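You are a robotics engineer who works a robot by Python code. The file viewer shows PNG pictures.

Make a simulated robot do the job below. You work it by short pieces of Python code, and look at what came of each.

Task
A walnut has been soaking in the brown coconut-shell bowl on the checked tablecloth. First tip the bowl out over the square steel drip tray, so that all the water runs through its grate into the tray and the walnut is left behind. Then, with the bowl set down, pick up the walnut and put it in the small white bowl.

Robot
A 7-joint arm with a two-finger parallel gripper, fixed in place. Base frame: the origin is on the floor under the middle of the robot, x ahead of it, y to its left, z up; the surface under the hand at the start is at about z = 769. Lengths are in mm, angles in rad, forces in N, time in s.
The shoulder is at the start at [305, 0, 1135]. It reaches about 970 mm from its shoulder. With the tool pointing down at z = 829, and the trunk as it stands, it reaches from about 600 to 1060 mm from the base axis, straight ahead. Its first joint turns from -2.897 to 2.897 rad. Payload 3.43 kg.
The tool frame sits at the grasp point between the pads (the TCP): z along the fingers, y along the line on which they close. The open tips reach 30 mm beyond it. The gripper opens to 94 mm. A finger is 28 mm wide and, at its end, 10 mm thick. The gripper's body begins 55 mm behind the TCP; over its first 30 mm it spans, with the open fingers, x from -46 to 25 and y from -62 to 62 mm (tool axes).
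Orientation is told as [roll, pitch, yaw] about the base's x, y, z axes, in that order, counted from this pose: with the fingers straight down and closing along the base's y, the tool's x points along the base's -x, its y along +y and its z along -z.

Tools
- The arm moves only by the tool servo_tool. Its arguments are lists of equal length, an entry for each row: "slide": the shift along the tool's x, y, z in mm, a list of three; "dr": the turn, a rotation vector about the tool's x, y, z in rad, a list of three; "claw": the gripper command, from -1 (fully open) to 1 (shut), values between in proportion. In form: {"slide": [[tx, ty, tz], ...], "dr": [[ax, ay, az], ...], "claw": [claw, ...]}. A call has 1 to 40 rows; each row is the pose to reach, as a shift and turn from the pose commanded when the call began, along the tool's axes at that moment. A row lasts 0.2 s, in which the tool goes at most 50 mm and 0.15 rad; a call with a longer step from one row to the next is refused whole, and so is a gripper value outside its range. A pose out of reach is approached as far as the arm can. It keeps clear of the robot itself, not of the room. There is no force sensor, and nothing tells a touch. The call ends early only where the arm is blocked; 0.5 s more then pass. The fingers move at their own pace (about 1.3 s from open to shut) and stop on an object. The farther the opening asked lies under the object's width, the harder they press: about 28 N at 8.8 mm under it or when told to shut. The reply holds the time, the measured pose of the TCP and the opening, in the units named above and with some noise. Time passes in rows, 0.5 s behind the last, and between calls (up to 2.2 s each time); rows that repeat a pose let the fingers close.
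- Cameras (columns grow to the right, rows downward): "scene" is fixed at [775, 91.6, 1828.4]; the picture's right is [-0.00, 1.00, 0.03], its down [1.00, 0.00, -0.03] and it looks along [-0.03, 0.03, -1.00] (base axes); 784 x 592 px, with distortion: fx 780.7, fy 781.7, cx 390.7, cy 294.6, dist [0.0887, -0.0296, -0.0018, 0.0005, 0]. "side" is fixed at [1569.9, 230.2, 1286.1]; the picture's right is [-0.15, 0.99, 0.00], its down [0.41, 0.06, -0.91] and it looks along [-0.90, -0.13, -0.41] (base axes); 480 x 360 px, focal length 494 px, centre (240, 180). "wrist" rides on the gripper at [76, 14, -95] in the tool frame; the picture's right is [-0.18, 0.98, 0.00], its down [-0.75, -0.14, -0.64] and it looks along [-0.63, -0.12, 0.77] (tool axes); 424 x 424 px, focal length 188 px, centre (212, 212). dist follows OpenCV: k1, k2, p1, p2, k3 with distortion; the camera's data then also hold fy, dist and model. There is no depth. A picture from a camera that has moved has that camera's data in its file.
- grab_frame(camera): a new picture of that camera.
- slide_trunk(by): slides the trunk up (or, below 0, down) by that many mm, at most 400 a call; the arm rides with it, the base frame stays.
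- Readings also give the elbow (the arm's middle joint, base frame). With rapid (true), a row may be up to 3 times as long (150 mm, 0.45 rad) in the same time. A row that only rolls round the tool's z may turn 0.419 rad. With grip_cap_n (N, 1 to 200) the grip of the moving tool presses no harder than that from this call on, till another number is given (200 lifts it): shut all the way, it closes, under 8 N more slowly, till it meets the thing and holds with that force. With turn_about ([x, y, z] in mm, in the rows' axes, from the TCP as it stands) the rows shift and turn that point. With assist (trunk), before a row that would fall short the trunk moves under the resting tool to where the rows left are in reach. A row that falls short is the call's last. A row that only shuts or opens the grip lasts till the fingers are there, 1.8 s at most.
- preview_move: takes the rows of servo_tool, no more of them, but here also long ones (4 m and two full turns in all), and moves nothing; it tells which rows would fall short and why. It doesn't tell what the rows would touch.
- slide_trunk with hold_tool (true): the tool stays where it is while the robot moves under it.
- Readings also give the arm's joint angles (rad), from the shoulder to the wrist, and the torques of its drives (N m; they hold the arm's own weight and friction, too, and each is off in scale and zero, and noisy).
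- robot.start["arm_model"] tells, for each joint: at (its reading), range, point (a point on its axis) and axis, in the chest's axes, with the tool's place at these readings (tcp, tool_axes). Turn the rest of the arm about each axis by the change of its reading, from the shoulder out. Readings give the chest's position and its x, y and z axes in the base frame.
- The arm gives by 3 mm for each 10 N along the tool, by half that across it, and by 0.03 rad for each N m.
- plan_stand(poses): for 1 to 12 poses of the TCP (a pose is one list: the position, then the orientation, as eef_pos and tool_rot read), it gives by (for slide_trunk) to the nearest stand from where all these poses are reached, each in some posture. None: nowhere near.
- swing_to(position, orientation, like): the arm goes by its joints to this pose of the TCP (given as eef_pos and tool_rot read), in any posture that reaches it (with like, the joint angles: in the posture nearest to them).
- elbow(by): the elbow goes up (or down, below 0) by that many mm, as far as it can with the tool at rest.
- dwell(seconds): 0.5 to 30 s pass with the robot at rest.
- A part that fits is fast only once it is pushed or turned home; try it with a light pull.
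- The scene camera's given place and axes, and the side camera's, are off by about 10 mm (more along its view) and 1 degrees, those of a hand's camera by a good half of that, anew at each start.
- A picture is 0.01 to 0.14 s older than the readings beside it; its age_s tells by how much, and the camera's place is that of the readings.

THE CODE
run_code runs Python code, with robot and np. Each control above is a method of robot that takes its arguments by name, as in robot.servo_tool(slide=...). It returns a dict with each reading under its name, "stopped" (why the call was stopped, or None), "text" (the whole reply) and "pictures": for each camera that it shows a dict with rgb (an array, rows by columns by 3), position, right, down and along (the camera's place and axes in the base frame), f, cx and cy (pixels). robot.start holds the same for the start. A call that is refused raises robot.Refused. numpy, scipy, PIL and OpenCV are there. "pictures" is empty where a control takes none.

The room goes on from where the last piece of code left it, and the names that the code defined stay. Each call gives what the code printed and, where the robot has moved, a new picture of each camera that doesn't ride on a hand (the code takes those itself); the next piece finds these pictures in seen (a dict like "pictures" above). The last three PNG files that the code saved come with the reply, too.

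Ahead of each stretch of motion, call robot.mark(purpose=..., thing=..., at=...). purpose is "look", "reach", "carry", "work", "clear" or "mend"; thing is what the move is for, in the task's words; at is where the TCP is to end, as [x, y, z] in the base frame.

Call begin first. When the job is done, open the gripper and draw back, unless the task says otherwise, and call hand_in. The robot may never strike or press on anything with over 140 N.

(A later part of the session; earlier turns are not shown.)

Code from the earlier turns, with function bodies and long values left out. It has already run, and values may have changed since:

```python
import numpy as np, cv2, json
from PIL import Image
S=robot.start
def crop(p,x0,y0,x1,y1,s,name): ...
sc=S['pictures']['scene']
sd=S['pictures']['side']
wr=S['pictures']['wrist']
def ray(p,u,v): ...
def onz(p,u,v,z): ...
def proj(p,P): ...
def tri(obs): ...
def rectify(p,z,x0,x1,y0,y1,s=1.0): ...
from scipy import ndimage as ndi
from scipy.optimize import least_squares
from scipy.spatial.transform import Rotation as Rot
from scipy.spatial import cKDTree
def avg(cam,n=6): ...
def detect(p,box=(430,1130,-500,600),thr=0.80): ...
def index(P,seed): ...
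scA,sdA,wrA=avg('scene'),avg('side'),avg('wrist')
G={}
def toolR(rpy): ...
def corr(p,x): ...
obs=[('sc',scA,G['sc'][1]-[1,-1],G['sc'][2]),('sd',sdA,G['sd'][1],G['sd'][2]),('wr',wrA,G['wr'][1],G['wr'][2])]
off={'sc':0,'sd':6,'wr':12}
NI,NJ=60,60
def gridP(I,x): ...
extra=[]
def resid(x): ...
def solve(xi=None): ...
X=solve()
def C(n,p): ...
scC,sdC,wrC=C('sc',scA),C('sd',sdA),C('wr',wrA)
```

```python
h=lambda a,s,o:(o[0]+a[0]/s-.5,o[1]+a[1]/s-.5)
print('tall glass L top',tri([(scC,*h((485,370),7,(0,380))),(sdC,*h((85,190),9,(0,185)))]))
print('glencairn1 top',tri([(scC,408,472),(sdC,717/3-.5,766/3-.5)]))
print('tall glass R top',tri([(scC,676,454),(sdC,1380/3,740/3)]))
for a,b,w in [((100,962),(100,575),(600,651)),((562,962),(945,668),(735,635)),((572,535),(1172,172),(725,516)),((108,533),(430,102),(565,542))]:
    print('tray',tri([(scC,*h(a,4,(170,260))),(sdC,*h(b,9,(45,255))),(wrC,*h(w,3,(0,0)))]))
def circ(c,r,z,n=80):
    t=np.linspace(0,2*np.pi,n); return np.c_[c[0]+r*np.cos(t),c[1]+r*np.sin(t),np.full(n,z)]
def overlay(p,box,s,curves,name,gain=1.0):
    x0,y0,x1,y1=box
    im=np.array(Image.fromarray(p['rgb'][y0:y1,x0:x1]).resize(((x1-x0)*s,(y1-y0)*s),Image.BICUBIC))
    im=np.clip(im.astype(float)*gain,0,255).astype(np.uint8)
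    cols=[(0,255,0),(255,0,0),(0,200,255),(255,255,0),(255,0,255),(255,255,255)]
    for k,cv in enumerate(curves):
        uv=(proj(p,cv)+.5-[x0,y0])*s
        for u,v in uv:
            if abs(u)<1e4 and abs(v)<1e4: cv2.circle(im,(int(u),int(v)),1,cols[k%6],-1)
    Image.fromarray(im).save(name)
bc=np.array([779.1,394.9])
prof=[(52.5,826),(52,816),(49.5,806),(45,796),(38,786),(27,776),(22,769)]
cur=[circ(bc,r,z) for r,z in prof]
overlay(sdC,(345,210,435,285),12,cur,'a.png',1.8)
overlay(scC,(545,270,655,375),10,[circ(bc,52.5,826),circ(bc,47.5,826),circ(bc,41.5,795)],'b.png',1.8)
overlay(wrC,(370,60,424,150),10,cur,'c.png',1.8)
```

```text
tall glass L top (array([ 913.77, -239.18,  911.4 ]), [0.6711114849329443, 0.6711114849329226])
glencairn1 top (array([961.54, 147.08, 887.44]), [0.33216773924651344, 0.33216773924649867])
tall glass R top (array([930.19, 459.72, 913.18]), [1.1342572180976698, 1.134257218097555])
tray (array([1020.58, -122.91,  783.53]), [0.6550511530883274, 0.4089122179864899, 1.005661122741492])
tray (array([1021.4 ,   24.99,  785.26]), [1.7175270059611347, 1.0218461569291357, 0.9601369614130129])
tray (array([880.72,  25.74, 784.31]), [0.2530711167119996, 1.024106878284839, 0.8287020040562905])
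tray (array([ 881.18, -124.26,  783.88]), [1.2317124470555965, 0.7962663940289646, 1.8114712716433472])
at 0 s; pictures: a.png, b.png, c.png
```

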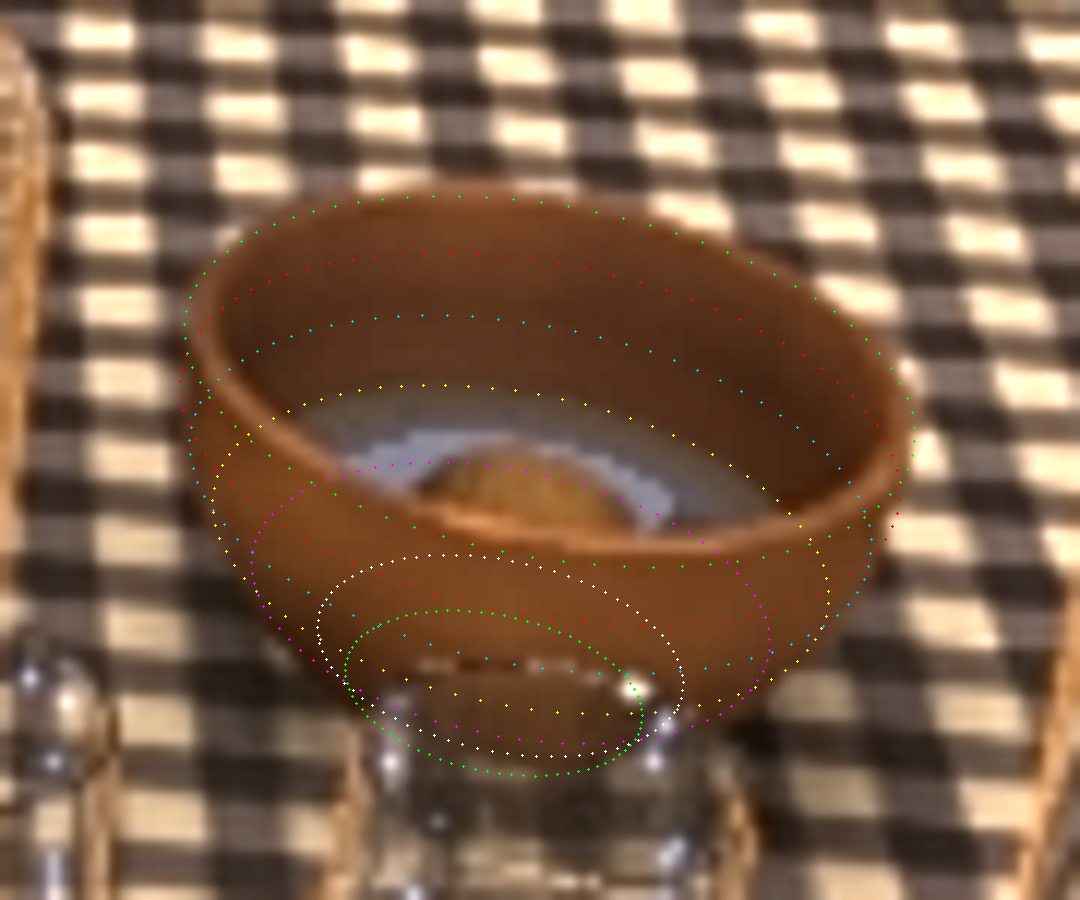

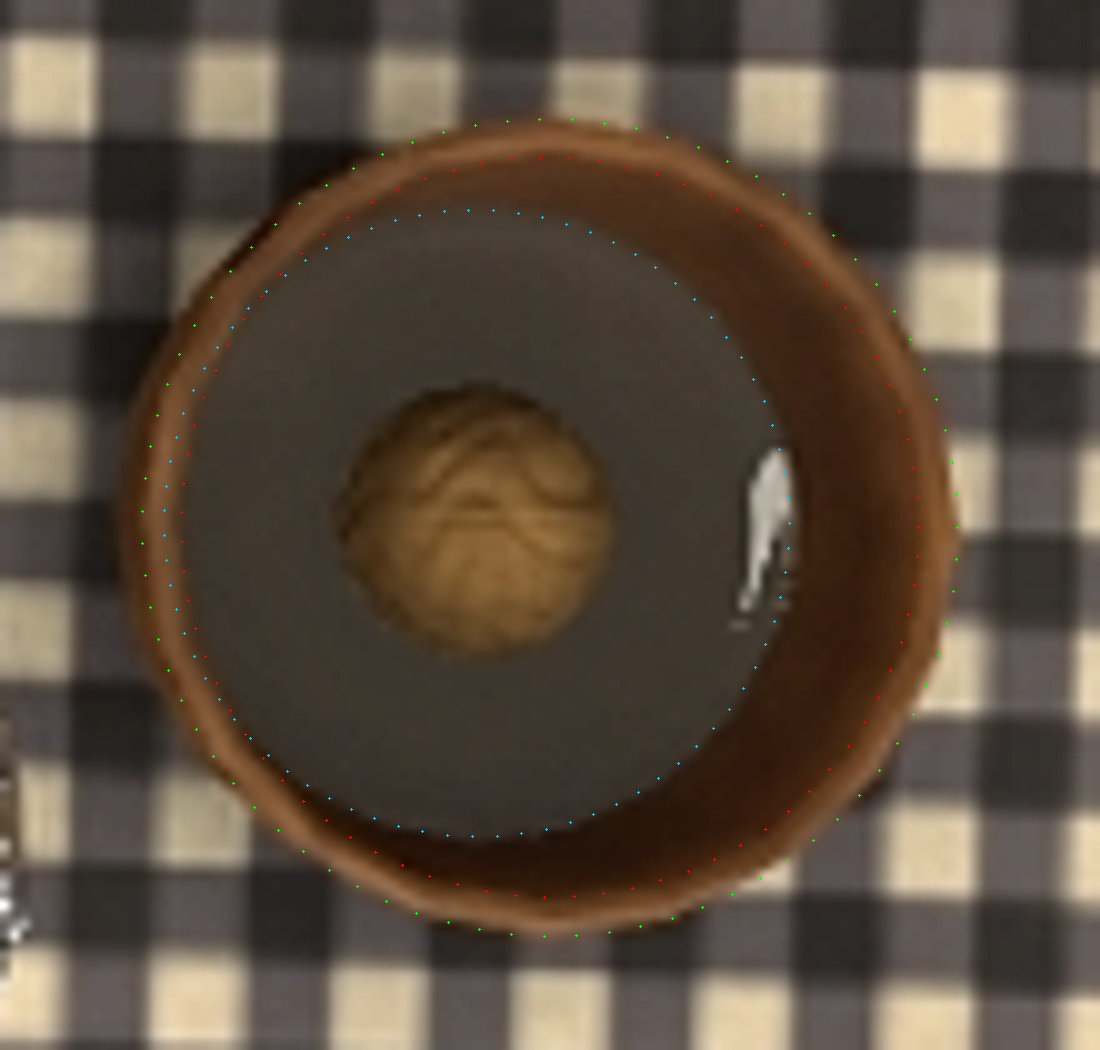

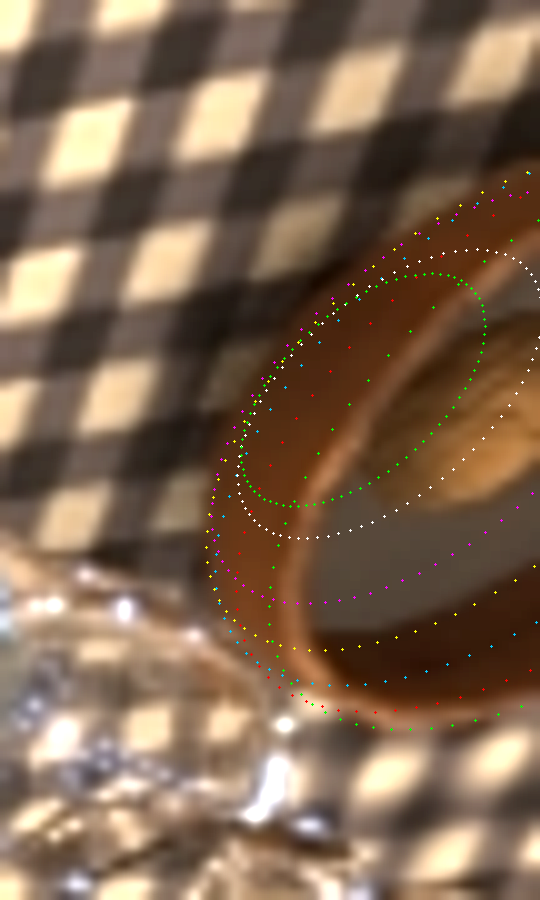

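```python
AM=S['arm_model']; q0=np.array(AM['at']); rng=np.array(AM['range']); PT=np.array(AM['point']); AX=np.array(AM['axis']); AX/=np.linalg.norm(AX,axis=1)[:,None]
chest0=np.array(S['chest position']); CA=np.array(S['chest axes']).T
def fk(q,chest=chest0):
    R=np.eye(3);t=np.zeros(3);pts=[];axs=[]
    for i in range(7):
        pts.append(R@PT[i]+t);axs.append(R@AX[i])
        Ri=Rot.from_rotvec(AX[i]*(q[i]-q0[i])).as_matrix()
        t=t+R@(PT[i]-Ri@PT[i]);R=R@Ri
    p=R@np.array(AM['tcp'])+t; Rt=R@np.array(AM['tool_axes']).T
    return CA@p+chest,CA@Rt,np.array(pts)@CA.T+chest,np.array(axs)@CA.T
def ik(p,R,q,chest=chest0,it=40):
    q=q.copy()
    for _ in range(it):
        pp,RR,pts,axs=fk(q,chest)
        e=np.r_[(p-pp)/300,Rot.from_matrix(R@RR.T).as_rotvec()]
        if np.linalg.norm(e)<1e-4: break
        J=np.vstack([np.cross(axs,pp-pts).T/300,axs.T])
        m=np.minimum(q-rng[:,0],rng[:,1]-q); W=np.diag(np.clip(m/0.3,0.02,1))
        q=np.clip(q+W@J.T@np.linalg.solve(J@W@J.T+1e-4*np.eye(6),e),rng[:,0],rng[:,1])
    return q,np.linalg.norm(e)*300
def u(az): return np.array([np.cos(np.radians(az)),np.sin(np.radians(az)),0])
Z=np.array([0,0,1.])
def rv(a,deg): return Rot.from_rotvec(np.array(a)/np.linalg.norm(a)*np.radians(deg)).as_matrix()
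def grasp(az,phi,alpha,camback=True):
    # az: azimuth of the grip point on the rim; pour direction az+90; hand leans phi toward az-90, alpha outward
    r=u(az); d=u(az+90)
    x=-d if camback else d
    z=-Z; y=np.cross(z,x); R=np.c_[x,y,z]
    R=rv(np.cross(Z,-d),phi)@R
    t=rv(np.cross(Z,-d),phi)@np.cross(Z,r)
    return rv(t,alpha)@R
def interp(p0,R0,p1,R1,n):
    w=Rot.from_matrix(R1@R0.T).as_rotvec()
    return [(p0+(p1-p0)*s,Rot.from_rotvec(w*s).as_matrix()@R0) for s in np.linspace(0,1,n+1)[1:]]
p0=np.array(S['eef_pos']);R0=toolR(S['tool_rot'])
Bc=np.array([779.1,394.9,828])
for camback in [True,False]:
  for az,phi in [(190,30),(190,40),(205,35)]:
    Rg=grasp(az,phi,7,camback); pg=Bc+u(az)*50.5-Rg[:,2]*(-0)+Z*0-Rg[:,2]*6
    q=q0.copy(); print('camback',camback,az,phi)
    def run(path,q,name):
        worst=0
        for p,R in path:
            q,e=ik(p,R,q); worst=max(worst,e)
        _,_,pts,_=fk(q); print('  ',name,q,'err',round(worst,1),'elbow',pts[3].round(),'wrist',pts[5].round()); return q
    q=run(interp(p0,R0,pg,Rg,15),q,'grasp')
    Ct=np.array([980,-5,845.]); azp=240
    def pose(Cc,yaw,th):
        Rb=rv(np.cross(Z,u(az+90+yaw)),th)@rv(Z,yaw); return Cc+Rb@(pg-Bc),Rb@Rg
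    yaw=azp-az-90
    q=run(interp(pg,Rg,*pose(Ct+[0,0,30],yaw,15),15),q,'t15')
    for th in [40,70,105]:
        q=run([pose(Ct,yaw,t) for t in np.linspace(th-25,th,5)],q,'t%d'%th)
```

```text
camback True 190 30
   grasp [-0.23  1.35 -1.61  1.41  1.17 -2.    2.99] err 0.0 elbow [ 678.  127. 1045.] wrist [ 686.  485. 1009.]
   t15 [ 0.49  1.3  -1.35  1.34  1.06 -1.94  2.83] err 7.7 elbow [ 668. -150. 1037.] wrist [ 941.   80. 1077.]
   t40 [ 0.67  1.08 -1.2   1.56  0.99 -1.68  2.8 ] err 0.0 elbow [ 611. -197.  959.] wrist [ 896.    2. 1051.]
   t70 [ 0.85  0.84 -1.09  1.69  1.07 -1.34  2.64] err 0.0 elbow [ 536. -212.  880.] wrist [ 847.  -83. 1005.]
   t105 [ 0.94  0.55 -0.95  1.63  1.44 -1.    2.19] err 0.0 elbow [ 467. -167.  804.] wrist [ 813. -142.  899.]
camback True 190 40
   grasp [-0.33  1.45 -1.79  1.3   1.31 -2.01  2.98] err 0.0 elbow [ 669.  166. 1077.] wrist [681. 514. 988.]
   t15 [ 0.41  1.41 -1.51  1.23  1.16 -1.96  2.83] err 12.4 elbow [ 685. -123. 1071.] wrist [ 958.  110. 1065.]
   t40 [ 0.61  1.2  -1.32  1.48  1.05 -1.74  2.84] err 0.0 elbow [ 636. -188.  998.] wrist [ 914.   33. 1054.]
   t70 [ 0.83  0.98 -1.21  1.66  1.08 -1.4   2.75] err 0.0 elbow [ 563. -228.  923.] wrist [ 862.  -58. 1026.]
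   t105 [ 0.98  0.67 -1.09  1.67  1.33 -1.02  2.37] err 0.0 elbow [ 481. -200.  831.] wrist [ 819. -131.  934.]
camback True 205 35
   grasp [-0.2   1.37 -1.68  1.52  1.07 -2.    2.79] err 0.0 elbow [ 683.  116. 1049.] wrist [ 659.  472. 1000.]
   t15 [ 0.45  1.32 -1.37  1.29  1.05 -1.99  2.81] err 0.0 elbow [ 675. -134. 1043.] wrist [ 950.   95. 1072.]
   t40 [ 0.61  1.06 -1.14  1.52  0.91 -1.79  2.77] err 0.0 elbow [ 619. -176.  952.] wrist [ 905.   17. 1054.]
   t70 [ 0.78  0.82 -1.01  1.68  0.99 -1.47  2.64] err 0.0 elbow [ 547. -194.  876.] wrist [ 854.  -71. 1017.]
   t105 [ 0.87  0.54 -0.86  1.66  1.31 -1.1   2.26] err 0.0 elbow [ 475. -156.  803.] wrist [ 816. -137.  917.]
camback False 190 30
   grasp [-0.23  1.35 -1.62  1.41  1.18 -1.99 -0.15] err 0.0 elbow [ 678.  128. 1047.] wrist [ 686.  485. 1009.]
   t15 [ 0.49  1.31 -1.36  1.34  1.07 -1.93 -0.31] err 0.0 elbow [ 668. -150. 1038.] wrist [ 941.   80. 1077.]
   t40 [ 0.67  1.09 -1.21  1.56  1.   -1.68 -0.34] err 0.0 elbow [ 611. -198.  960.] wrist [ 896.    2. 1051.]
   t70 [ 0.86  0.84 -1.09  1.69  1.07 -1.34 -0.5 ] err 0.0 elbow [ 536. -213.  880.] wrist [ 847.  -83. 1006.]
   t105 [ 0.94  0.55 -0.95  1.63  1.44 -1.   -0.95] err 0.0 elbow [ 467. -167.  804.] wrist [ 813. -142.  899.]
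camback False 190 40
   grasp [-0.33  1.45 -1.8   1.3   1.31 -2.   -0.16] err 0.0 elbow [ 669.  167. 1078.] wrist [681. 514. 988.]
   t15 [ 0.41  1.41 -1.52  1.23  1.17 -1.96 -0.31] err 0.0 elbow [ 685. -123. 1073.] wrist [ 958.  110. 1065.]
   t40 [ 0.62  1.21 -1.33  1.48  1.06 -1.73 -0.29] err 0.0 elbow [ 637. -189. 1002.] wrist [ 914.   33. 1054.]
   t70 [ 0.83  0.99 -1.21  1.66  1.08 -1.39 -0.39] err 0.0 elbow [ 563. -230.  925.] wrist [ 862.  -58. 1026.]
   t105 [ 0.98  0.68 -1.09  1.67  1.33 -1.02 -0.77] err 0.0 elbow [ 482. -201.  832.] wrist [ 819. -131.  934.]
camback False 205 35
   grasp [-0.2   1.38 -1.69  1.52  1.09 -1.99 -0.34] err 0.0 elbow [ 683.  117. 1053.] wrist [659. 472. 999.]
   t15 [ 0.45  1.35 -1.41  1.29  1.1  -1.96 -0.31] err 0.0 elbow [ 676. -137. 1052.] wrist [ 950.   95. 1072.]
   t40 [ 0.64  1.12 -1.23  1.52  1.   -1.73 -0.33] err 0.0 elbow [ 623. -190.  973.] wrist [ 905.   17. 1054.]
   t70 [ 0.83  0.89 -1.12  1.68  1.05 -1.39 -0.46] err 0.0 elbow [ 548. -215.  894.] wrist [ 854.  -71. 1017.]
   t105 [ 0.94  0.59 -0.98  1.66  1.36 -1.04 -0.86] err 0.0 elbow [ 474. -176.  813.] wrist [ 816. -137.  917.]
at 0 s; pictures: none, as the robot has not moved
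```

```python
def rows(path,pc,Rc):
    sl=[(Rc.T@(p-pc)).round(2).tolist() for p,R in path]
    dr=[Rot.from_matrix(Rc.T@R).as_rotvec().round(5).tolist() for p,R in path]
    return sl,dr
def prev(path,pc,Rc,claw=0.4):
    sl,dr=rows(path,pc,Rc)
    r=robot.preview_move(slide=sl,dr=dr,claw=[claw]*len(sl)); return r
def mkgrasp(Bc,az,phi,alpha,ins=29,rn=47.0,camback=True):
    Rg=grasp(az,phi,alpha,camback); d=u(az+90)
    cross=Bc+u(az)*(rn+0.6)-d*5     # where the fingers' centre line crosses the rim plane
    return cross+Rg[:,2]*(ins-30),Rg
for az in [205,215]:
    pg,Rg=mkgrasp(Bc,az,35,5)
    def pose(Cc,yaw,th):
        Rb=rv(np.cross(Z,u(az+90+yaw)),th)@rv(Z,yaw); return Cc+Rb@(pg-Bc),Rb@Rg
    yaw=240-az-90; Ct=np.array([985,-8,842.])
    path=[(pg-Rg[:,2]*90,Rg),(pg,Rg),pose(Bc+[0,0,40],0,0),pose(np.array([700,330,880.]),yaw*.1,0),pose(np.array([690,200,885.]),yaw*.35,0),pose(np.array([820,60,885.]),yaw*.7,0),pose(Ct+[-10,-15,25],yaw,15),pose(Ct,yaw,40),pose(Ct,yaw,70),pose(Ct,yaw,105)]
    r=prev(path,p0,R0); print(az,{k:v for k,v in r.items() if k!='pictures'})
```

```text
205 {'stopped': None, 'text': 'would fall short: row 4, 5, 6, 7 (row 4: joint 6, 7 at its end (1 is at the shoulder); short by 47.0 mm and 0.052 rad; another posture of the arm reaches the last pose; with assist the robot looks for a place from which the rows are in reach)', 'would fall short': 'row 4, 5, 6, 7 (row 4: joint 6, 7 at its end (1 is at the shoulder); short by 47.0 mm and 0.052 rad; another posture of the arm reaches the last pose; with assist the robot looks for a place from which the rows are in reach)'}
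215 {'stopped': None, 'text': 'would fall short: row 4, 5, 6, 7 (row 4: joint 6, 7 at its end (1 is at the shoulder); short by 12.0 mm and 0.017 rad; another posture of the arm reaches the last pose; with assist the robot looks for a place from which the rows are in reach)', 'would fall short': 'row 4, 5, 6, 7 (row 4: joint 6, 7 at its end (1 is at the shoulder); short by 12.0 mm and 0.017 rad; another posture of the arm reaches the last pose; with assist the robot looks for a place from which the rows are in reach)'}
at 0 s; pictures: scene, side
```

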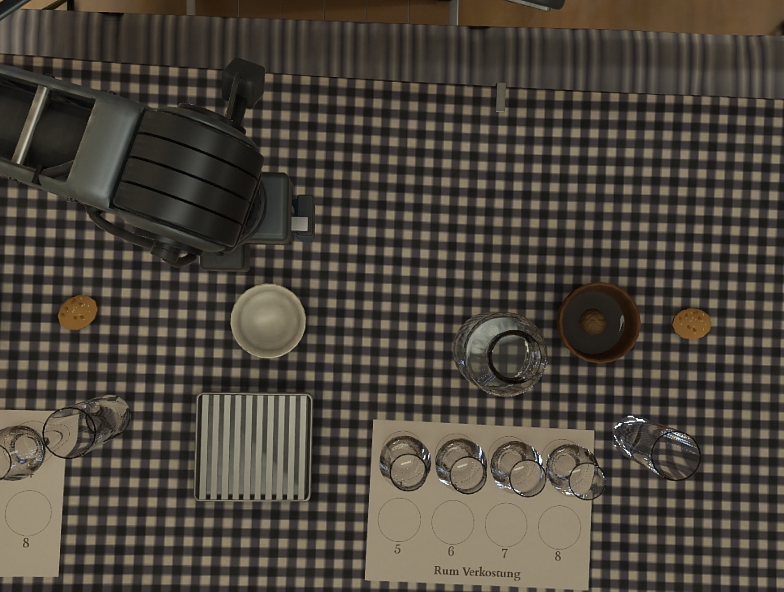

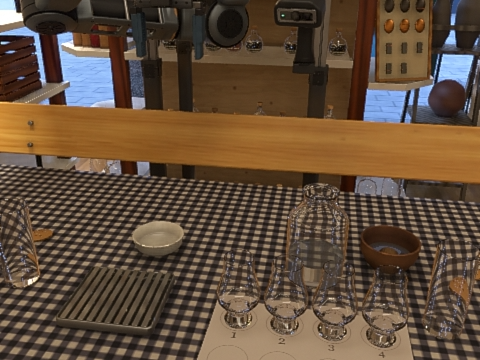

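```python
def mkpath(az,phi,camback,azp=240):
    pg,Rg=mkgrasp(Bc,az,phi,5,camback=camback)
    def pose(Cc,yaw,th):
        Rb=rv(np.cross(Z,u(az+90+yaw)),th)@rv(Z,yaw); return Cc+Rb@(pg-Bc),Rb@Rg
    yaw=azp-az-90; Ct=np.array([985,-8,842.])
    return [(pg-Rg[:,2]*90,Rg),(pg,Rg),pose(Bc+[0,0,40],0,0),pose(np.array([700,330,875.]),0,0),pose(np.array([690,200,875.]),yaw*.1,0),pose(np.array([820,50,875.]),yaw*.45,0),pose(Ct+[-25,-25,20],yaw*.85,15),pose(Ct,yaw,40),pose(Ct,yaw,70),pose(Ct,yaw,105)]
for camback in [True,False]:
  for az,phi in [(200,40),(215,35),(215,40),(225,35)]:
    for hh in [0,80,150]:
        path=[(p-Z*hh,R) for p,R in mkpath(az,phi,camback)]
        r=prev(path,p0,R0); print(camback,az,phi,hh,r['text'][:150])
```

```text
True 200 40 0 would fall short: row 1, 4, 5, 6, 7 (row 1: the arm would meet the robot's body; short by 12.0 mm and 0.035 rad; another posture of the arm reaches th
True 200 40 80 would fall short: row 4, 5, 6, 7 (row 4: joint 6, 7 at its end (1 is at the shoulder); short by 47.0 mm and 0.0 rad; another posture of the arm reache
True 200 40 150 would fall short: row 4, 5, 6 (row 4: joint 6, 7 at its end (1 is at the shoulder); short by 25.0 mm and 0.0 rad; another posture of the arm reaches t
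True 215 35 0 would fall short: row 5, 6 (row 5: joint 6, 7 at its end (1 is at the shoulder); short by 86.0 mm and 0.087 rad; another posture of the arm reaches th
True 215 35 80 would fall short: row 5 (row 5: joint 6, 7 at its end (1 is at the shoulder); short by 41.0 mm and 0.052 rad; another posture of the arm reaches the l
True 215 35 150 every row is in reach
True 215 40 0 would fall short: row 5, 6 (row 5: joint 6, 7 at its end (1 is at the shoulder); short by 105.0 mm and 0.087 rad; another posture of the arm reaches t
True 215 40 80 would fall short: row 5, 6 (row 5: joint 6, 7 at its end (1 is at the shoulder); short by 86.0 mm and 0.087 rad; another posture of the arm reaches th
True 215 40 150 would fall short: row 5 (row 5: joint 6, 7 at its end (1 is at the shoulder); short by 11.0 mm and 0.017 rad; another posture of the arm reaches the l
True 225 35 0 every row is in reach
True 225 35 80 every row is in reach
True 225 35 150 every row is in reach
False 200 40 0 would fall short: row 1 (row 1: the arm would meet the robot's body; short by 13.0 mm and 0.052 rad; another posture of the arm reaches the last pose;
False 200 40 80 every row is in reach
False 200 40 150 every row is in reach
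False 215 35 0 every row is in reach
False 215 35 80 every row is in reach
False 215 35 150 every row is in reach
False 215 40 0 every row is in reach
False 215 40 80 every row is in reach
False 215 40 150 every row is in reach
False 225 35 0 every row is in reach
False 225 35 80 every row is in reach
False 225 35 150 every row is in reach
at 0 s; pictures: scene, side
```

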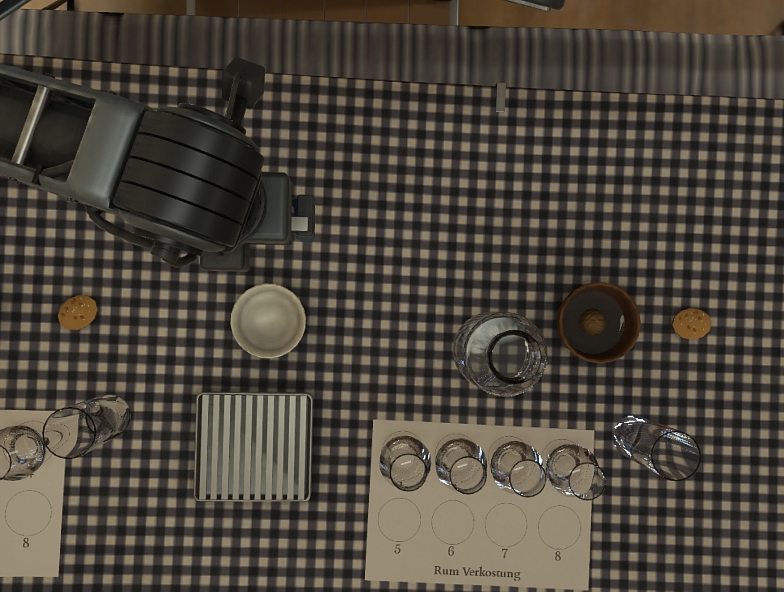

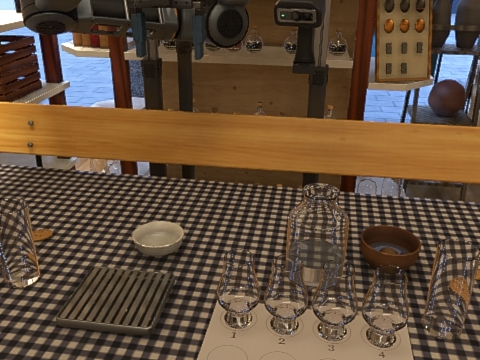

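```python
from scipy.interpolate import CubicSpline
cmd={'p':p0.copy(),'R':R0.copy()}
log=[]
def clawof(w): return float(np.clip(1-2*w/94.,-1,1))
def ease(n,a=0.3):
    t=np.linspace(0,1,2001); v=np.minimum(1,np.minimum(t,1-t)/a); v=0.5-0.5*np.cos(np.pi*v)
    s=np.cumsum(v); s=(s-s[0])/(s[-1]-s[0]); return np.interp(np.arange(1,n+1)/n,t,s)
def bez(P,s):
    P=[np.array(p,float) for p in P]
    while len(P)>1: P=[a+(b-a)*s for a,b in zip(P[:-1],P[1:])]
    return P[0]
def slerp(Ra,Rb,s): return Rot.from_rotvec(Rot.from_matrix(Rb@Ra.T).as_rotvec()*s).as_matrix()@Ra
def steps(path):
    ps=[(cmd['p'],cmd['R'])]+path
    return max(np.linalg.norm(b[0]-a[0]) for a,b in zip(ps[:-1],ps[1:])),max(Rot.from_matrix(b[1]@a[1].T).magnitude() for a,b in zip(ps[:-1],ps[1:]))
def show(r):
    print(r['text']); print('stopped',r['stopped'])
    print('pos err',np.array(r['eef_pos'])-cmd['p'],'rot err mrad',1e3*Rot.from_matrix(toolR(r['tool_rot'])@cmd['R'].T).as_rotvec())
def go(path,claw,**kw):
    sl,dr=rows(path,cmd['p'],cmd['R'])
    if np.isscalar(claw): claw=[claw]*len(sl)
    r=robot.servo_tool(slide=sl,dr=dr,claw=[float(c) for c in claw],**kw)
    cmd['p'],cmd['R']=path[-1][0].copy(),path[-1][1].copy(); log.append(r); show(r); return r
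AZ,PHI=228,35
pg,Rg=mkgrasp(Bc,AZ,PHI,5)
pre=pg-Rg[:,2]*75
n=17
path=[(bez([p0,p0+[0,170,-40],pre+[-5,-70,85],pre],s),slerp(R0,Rg,s)) for s in ease(n)]
print(pg,pre,steps(path))
full=path+mkpath(AZ,PHI,True)[1:]
t=prev(full,cmd['p'],cmd['R'])['text']; print(t)
if t.startswith('every row'):
    robot.mark(purpose='reach',thing='brown coconut-shell bowl',at=pg.round(1).tolist())
    r=go(path,[clawof(94+(28-94)*min(1,(i+1)/10)) for i in range(n)])
    w1=avg('wrist'); crop(w1,0,0,424,424,3,'a.png')
```

```text
[743.05 363.19 828.82] [706.83 387.01 890.02] (np.float64(45.08945295668639), 0.07812394627342638)
every row is in reach
t: 4.4
eef_pos: [707.4, 385.5, 891.7]
tool_rot: [0.087, -0.613, -0.73]
width: 28.0
joint angles: [-0.206, 1.698, -1.883, 1.759, 1.286, -1.751, 2.662]
joint torques: [0.86, 22.0, 8.68, -0.63, -0.37, -0.64, -0.15]
elbow: [688.8, 118.9, 1173.7]
joints allow a turn about the tool's z of: [0.349, -5.585]
trunk travel left (down, up): [-250.0, 240.0]
chest position: [306.4, 1.4, 1133.7]
chest axes: [[1.0, 0.0, -0.0016], [0.0, 1.0, -0.0008], [0.0016, 0.0008, 1.0]]
stopped None
pos err [ 0.57 -1.51  1.68] rot err mrad [-1.59 -1.44  2.89]
at 4 s; pictures: scene, side, a.png
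```

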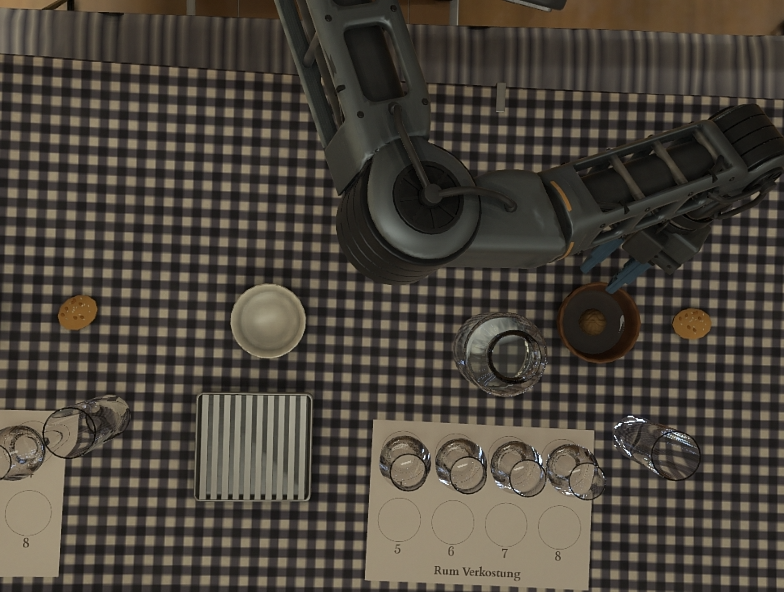

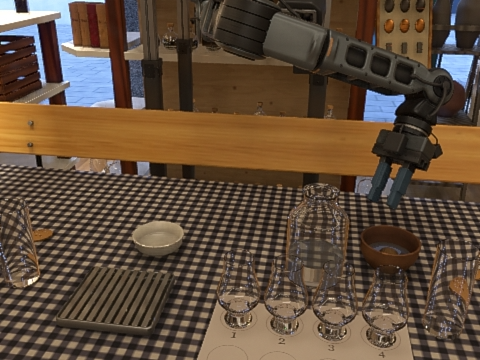

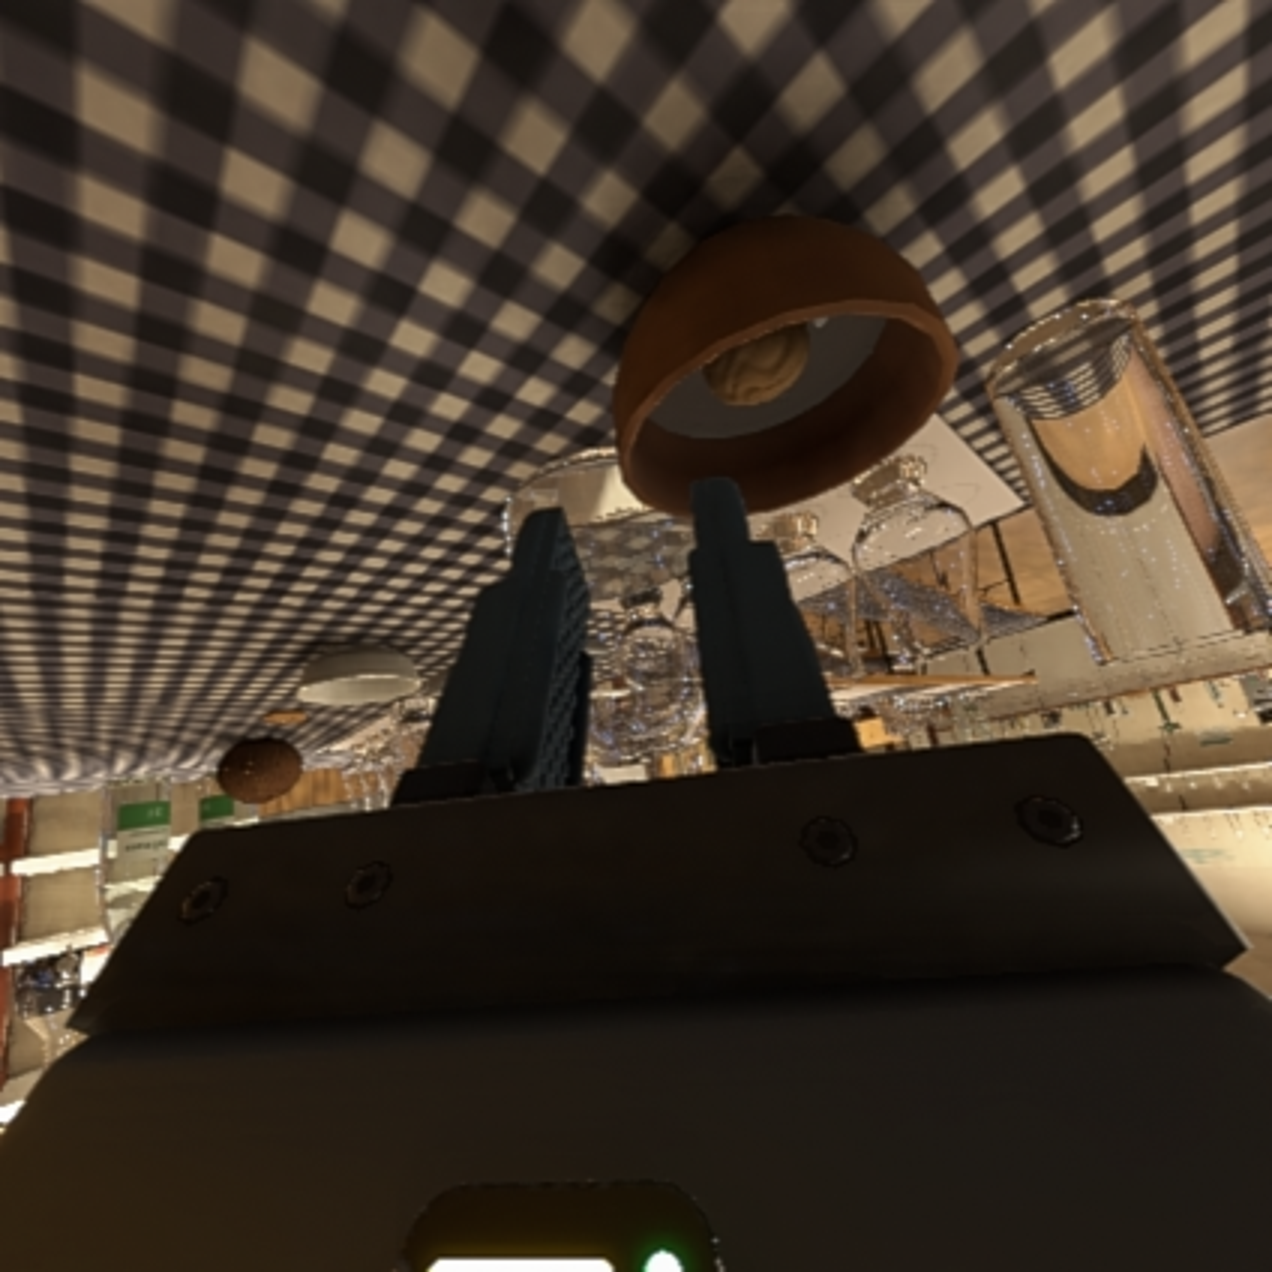

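```python
def addview(name,p,thr=0.86,maxd=450,box=(430,1130,-500,700)):
    q=C(name,p); P=detect(q,box,thr)
    if name=='wr': P=P[np.linalg.norm(P-q['position'],axis=1)<maxd]
    II=np.array([(i,j) for i in range(-22,12) for j in range(-26,27)],float); GP=gridP(II,X)
    d,k=cKDTree(GP[:,:2]).query(P[:,:2]); print(len(P),'median off',np.median(P-GP[k],0),'d pct',np.percentile(d,[10,50,90]))
    ok=d<8
    obs.append((name,p,II[k[ok]],proj(q,P[ok])))
addview('wr',w1)
X=solve(X)
scC,sdC,wrC,w1C=C('sc',scA),C('sd',sdA),C('wr',wrA),C('wr',w1)
print(X[24+NI+NJ:].reshape(-1,6))
b=tri([(scC,545+548/10-.5,270+527/10-.5),(sdC,340+611/12-.5,205+425/12-.5)]); print(b)
bc=b[0][:2]
prof=[(52,828),(51.3,816),(49.5,806),(46,796),(39.5,786),(29,776)]
def finger(p,R,w):
    out=[]
    for sg in(-1,1):
        for x in(-14,14):
            for y in (w/2,):
                out+= [p+R@np.array([x,sg*y,z]) for z in np.linspace(-30,30,30)]
        out+=[p+R@np.array([x,sg*(w/2+y),30]) for x in np.linspace(-14,14,12) for y in (0,10)]
    return np.array(out)
pm,Rm=np.array(r['eef_pos']),toolR(r['tool_rot'])
overlay(w1C,(160,55,340,270),6,[circ(bc,r_,z) for r_,z in prof[:4]]+[finger(pm,Rm,28),finger(pg,Rg,28)],'a.png',2.0)
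sc1,sd1=avg('scene'),avg('side')
overlay(C('sc',sc1),(545,210,700,375),6,[circ(bc,52,828),finger(pm,Rm,28),finger(pg,Rg,28)],'b.png',1.8)
overlay(C('sd',sd1),(345,130,445,285),7,[circ(bc,52,828),finger(pm,Rm,28),finger(pg,Rg,28)],'c.png',1.8)
```

```text
105 median off [-0.13 -1.71  0.03] d pct [1.1  1.8  3.31]
rms 1.2571340198270828
[[ -8.83  -7.28   1.93  -7.37  12.31 -14.24]
 [ -3.44  -1.85  -1.94  -0.85  14.86  -7.11]
 [  4.03   0.06  -0.02 -15.78  -5.16   5.75]
 [909.21  68.62 -32.9   24.75  24.7  768.93]]
[[1.76 1.87 4.66 0.51 0.45 2.74]
 [1.81 1.42 3.03 0.31 2.5  1.16]
 [2.02 0.96 3.06 1.18 2.49 1.77]
 [1.19 1.41 2.74 0.11 0.11 0.94]]
[[-0.    0.    0.    0.   -0.    0.  ]
 [ 0.   -0.   -0.   -0.   -0.   -0.  ]
 [ 0.08  0.04 -0.05 -0.08 -2.13  0.04]
 [-0.04 -0.04  0.05 -0.46  1.8   0.21]]
(array([780.2 , 396.45, 827.07]), [0.6283882612103784, 0.6283882612104442])
at 4 s; pictures: a.png, b.png, c.png
```

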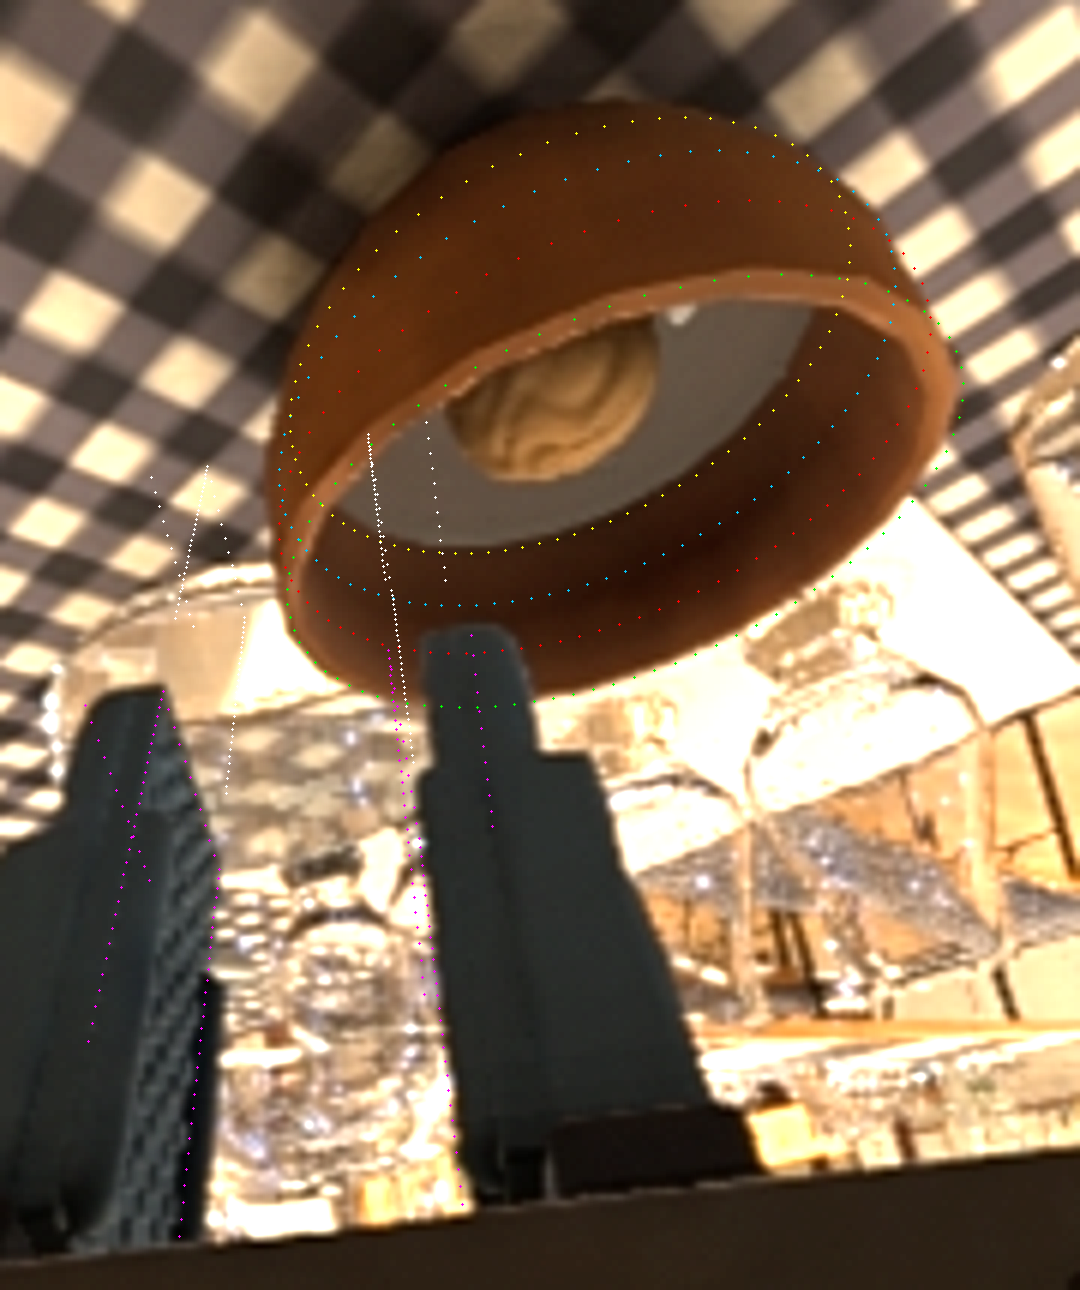

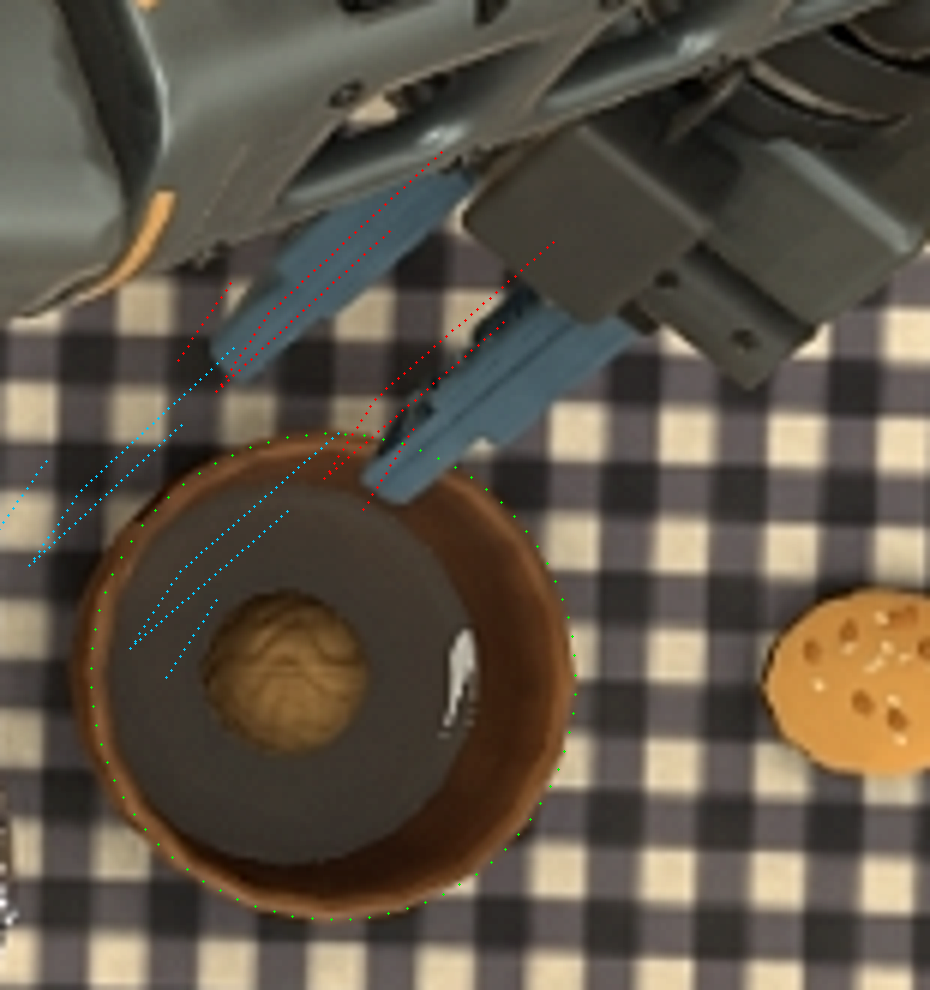

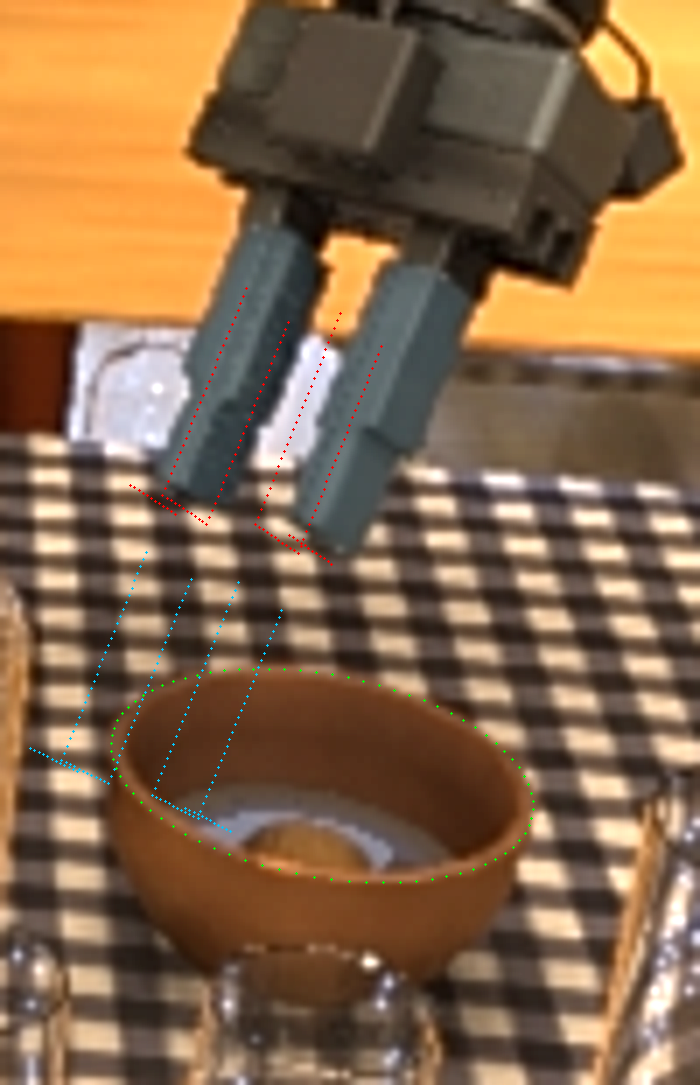

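```python
overlay(sc1,(570,225,670,305),12,[],'a.png',2.2)
overlay(sd1,(360,145,440,220),14,[],'b.png',2.2)
overlay(sdA,(120,0,220,70),12,[],'c.png',2.5)
```

```text
at 4 s; pictures: a.png, b.png, c.png
```

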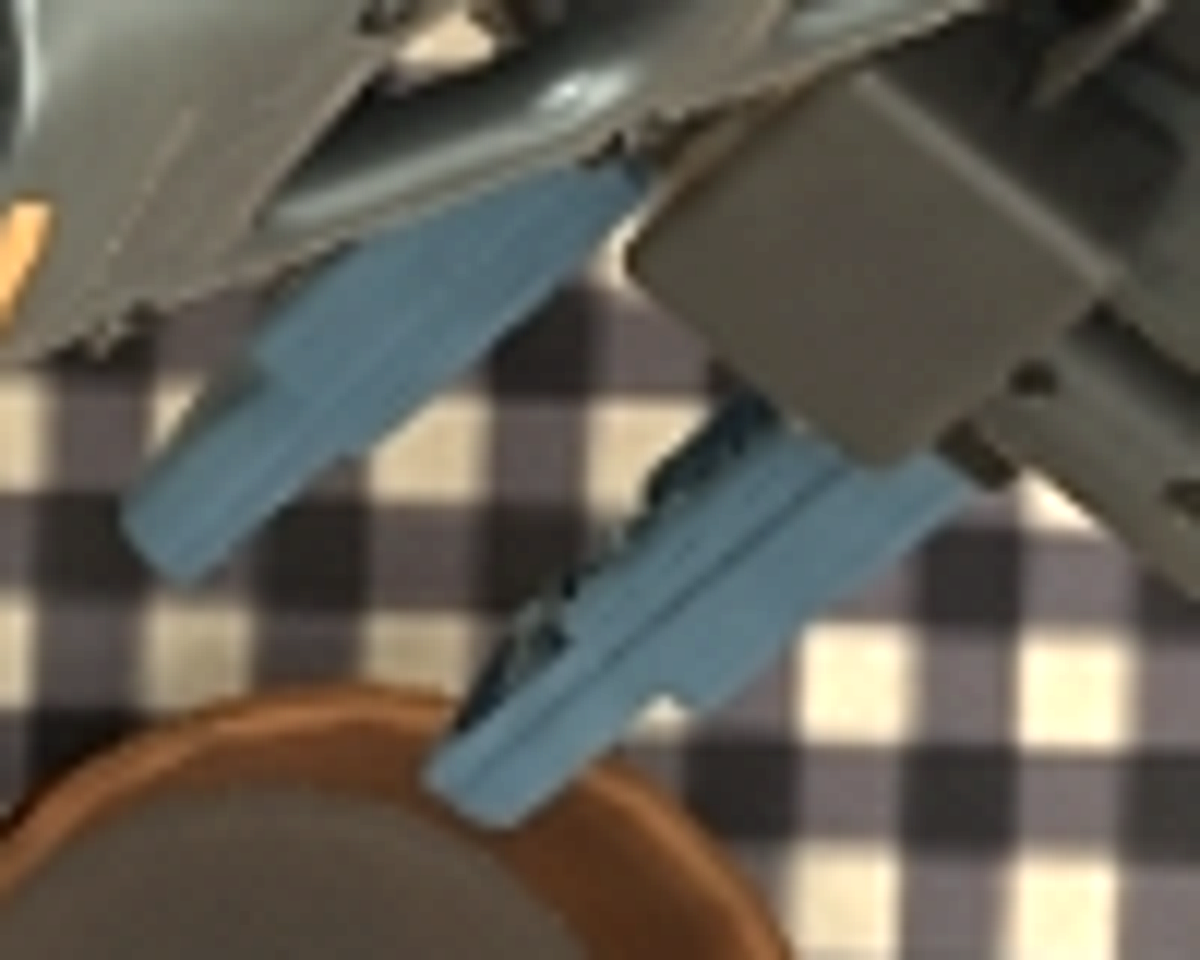

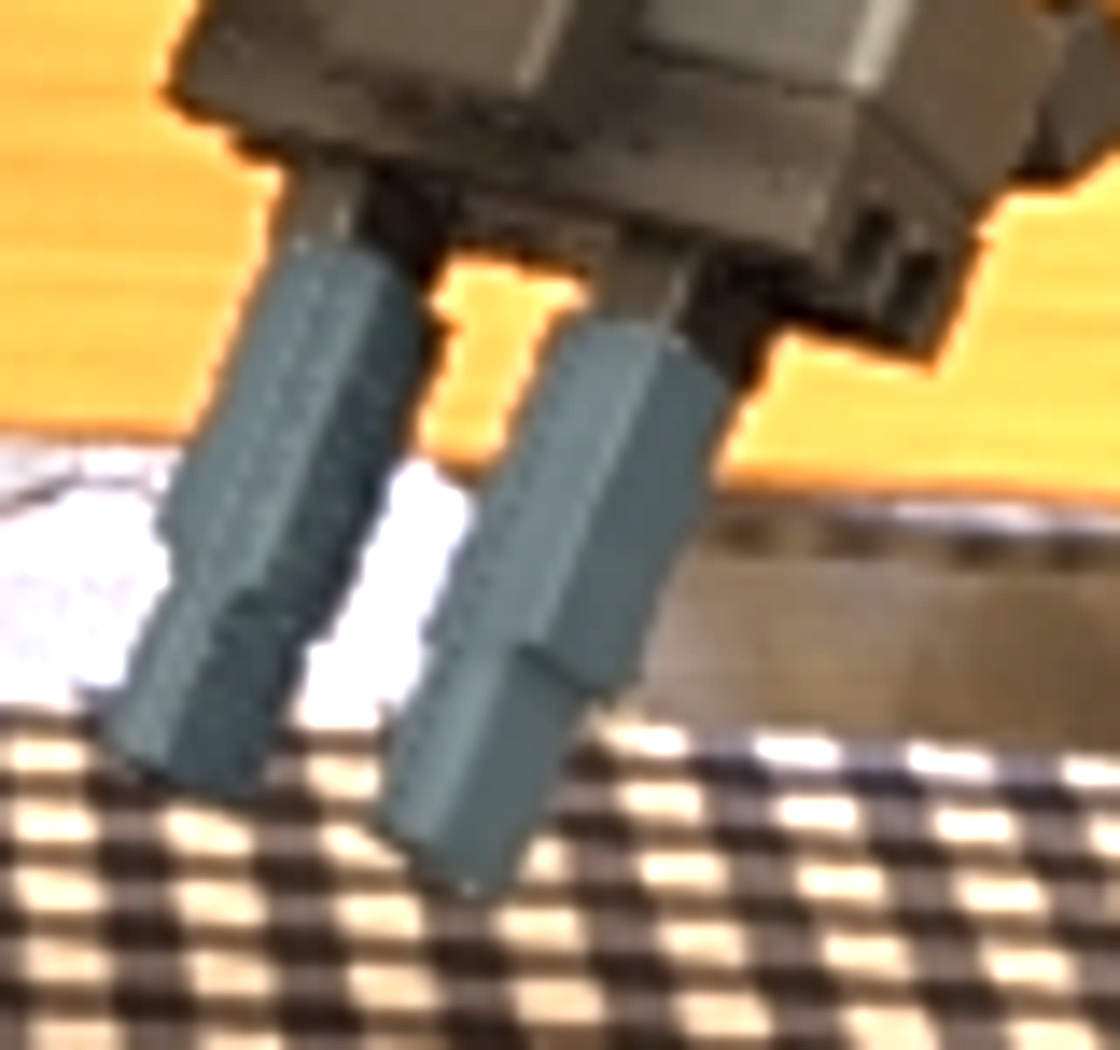

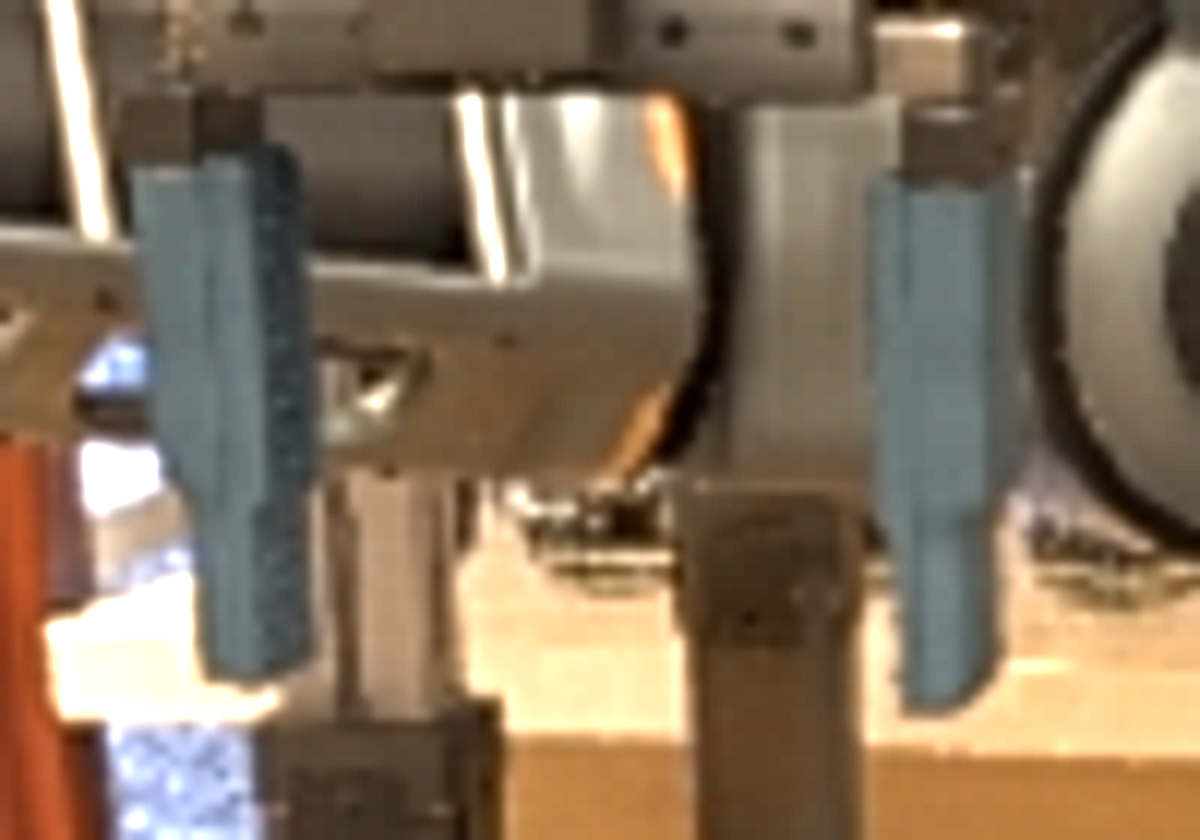

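```python
overlay(w1,(125,145,295,275),7,[],'d.png',4)
overlay(wrA,(55,140,405,285),4,[],'e.png',4)
```

```text
at 4 s; pictures: d.png, e.png
```

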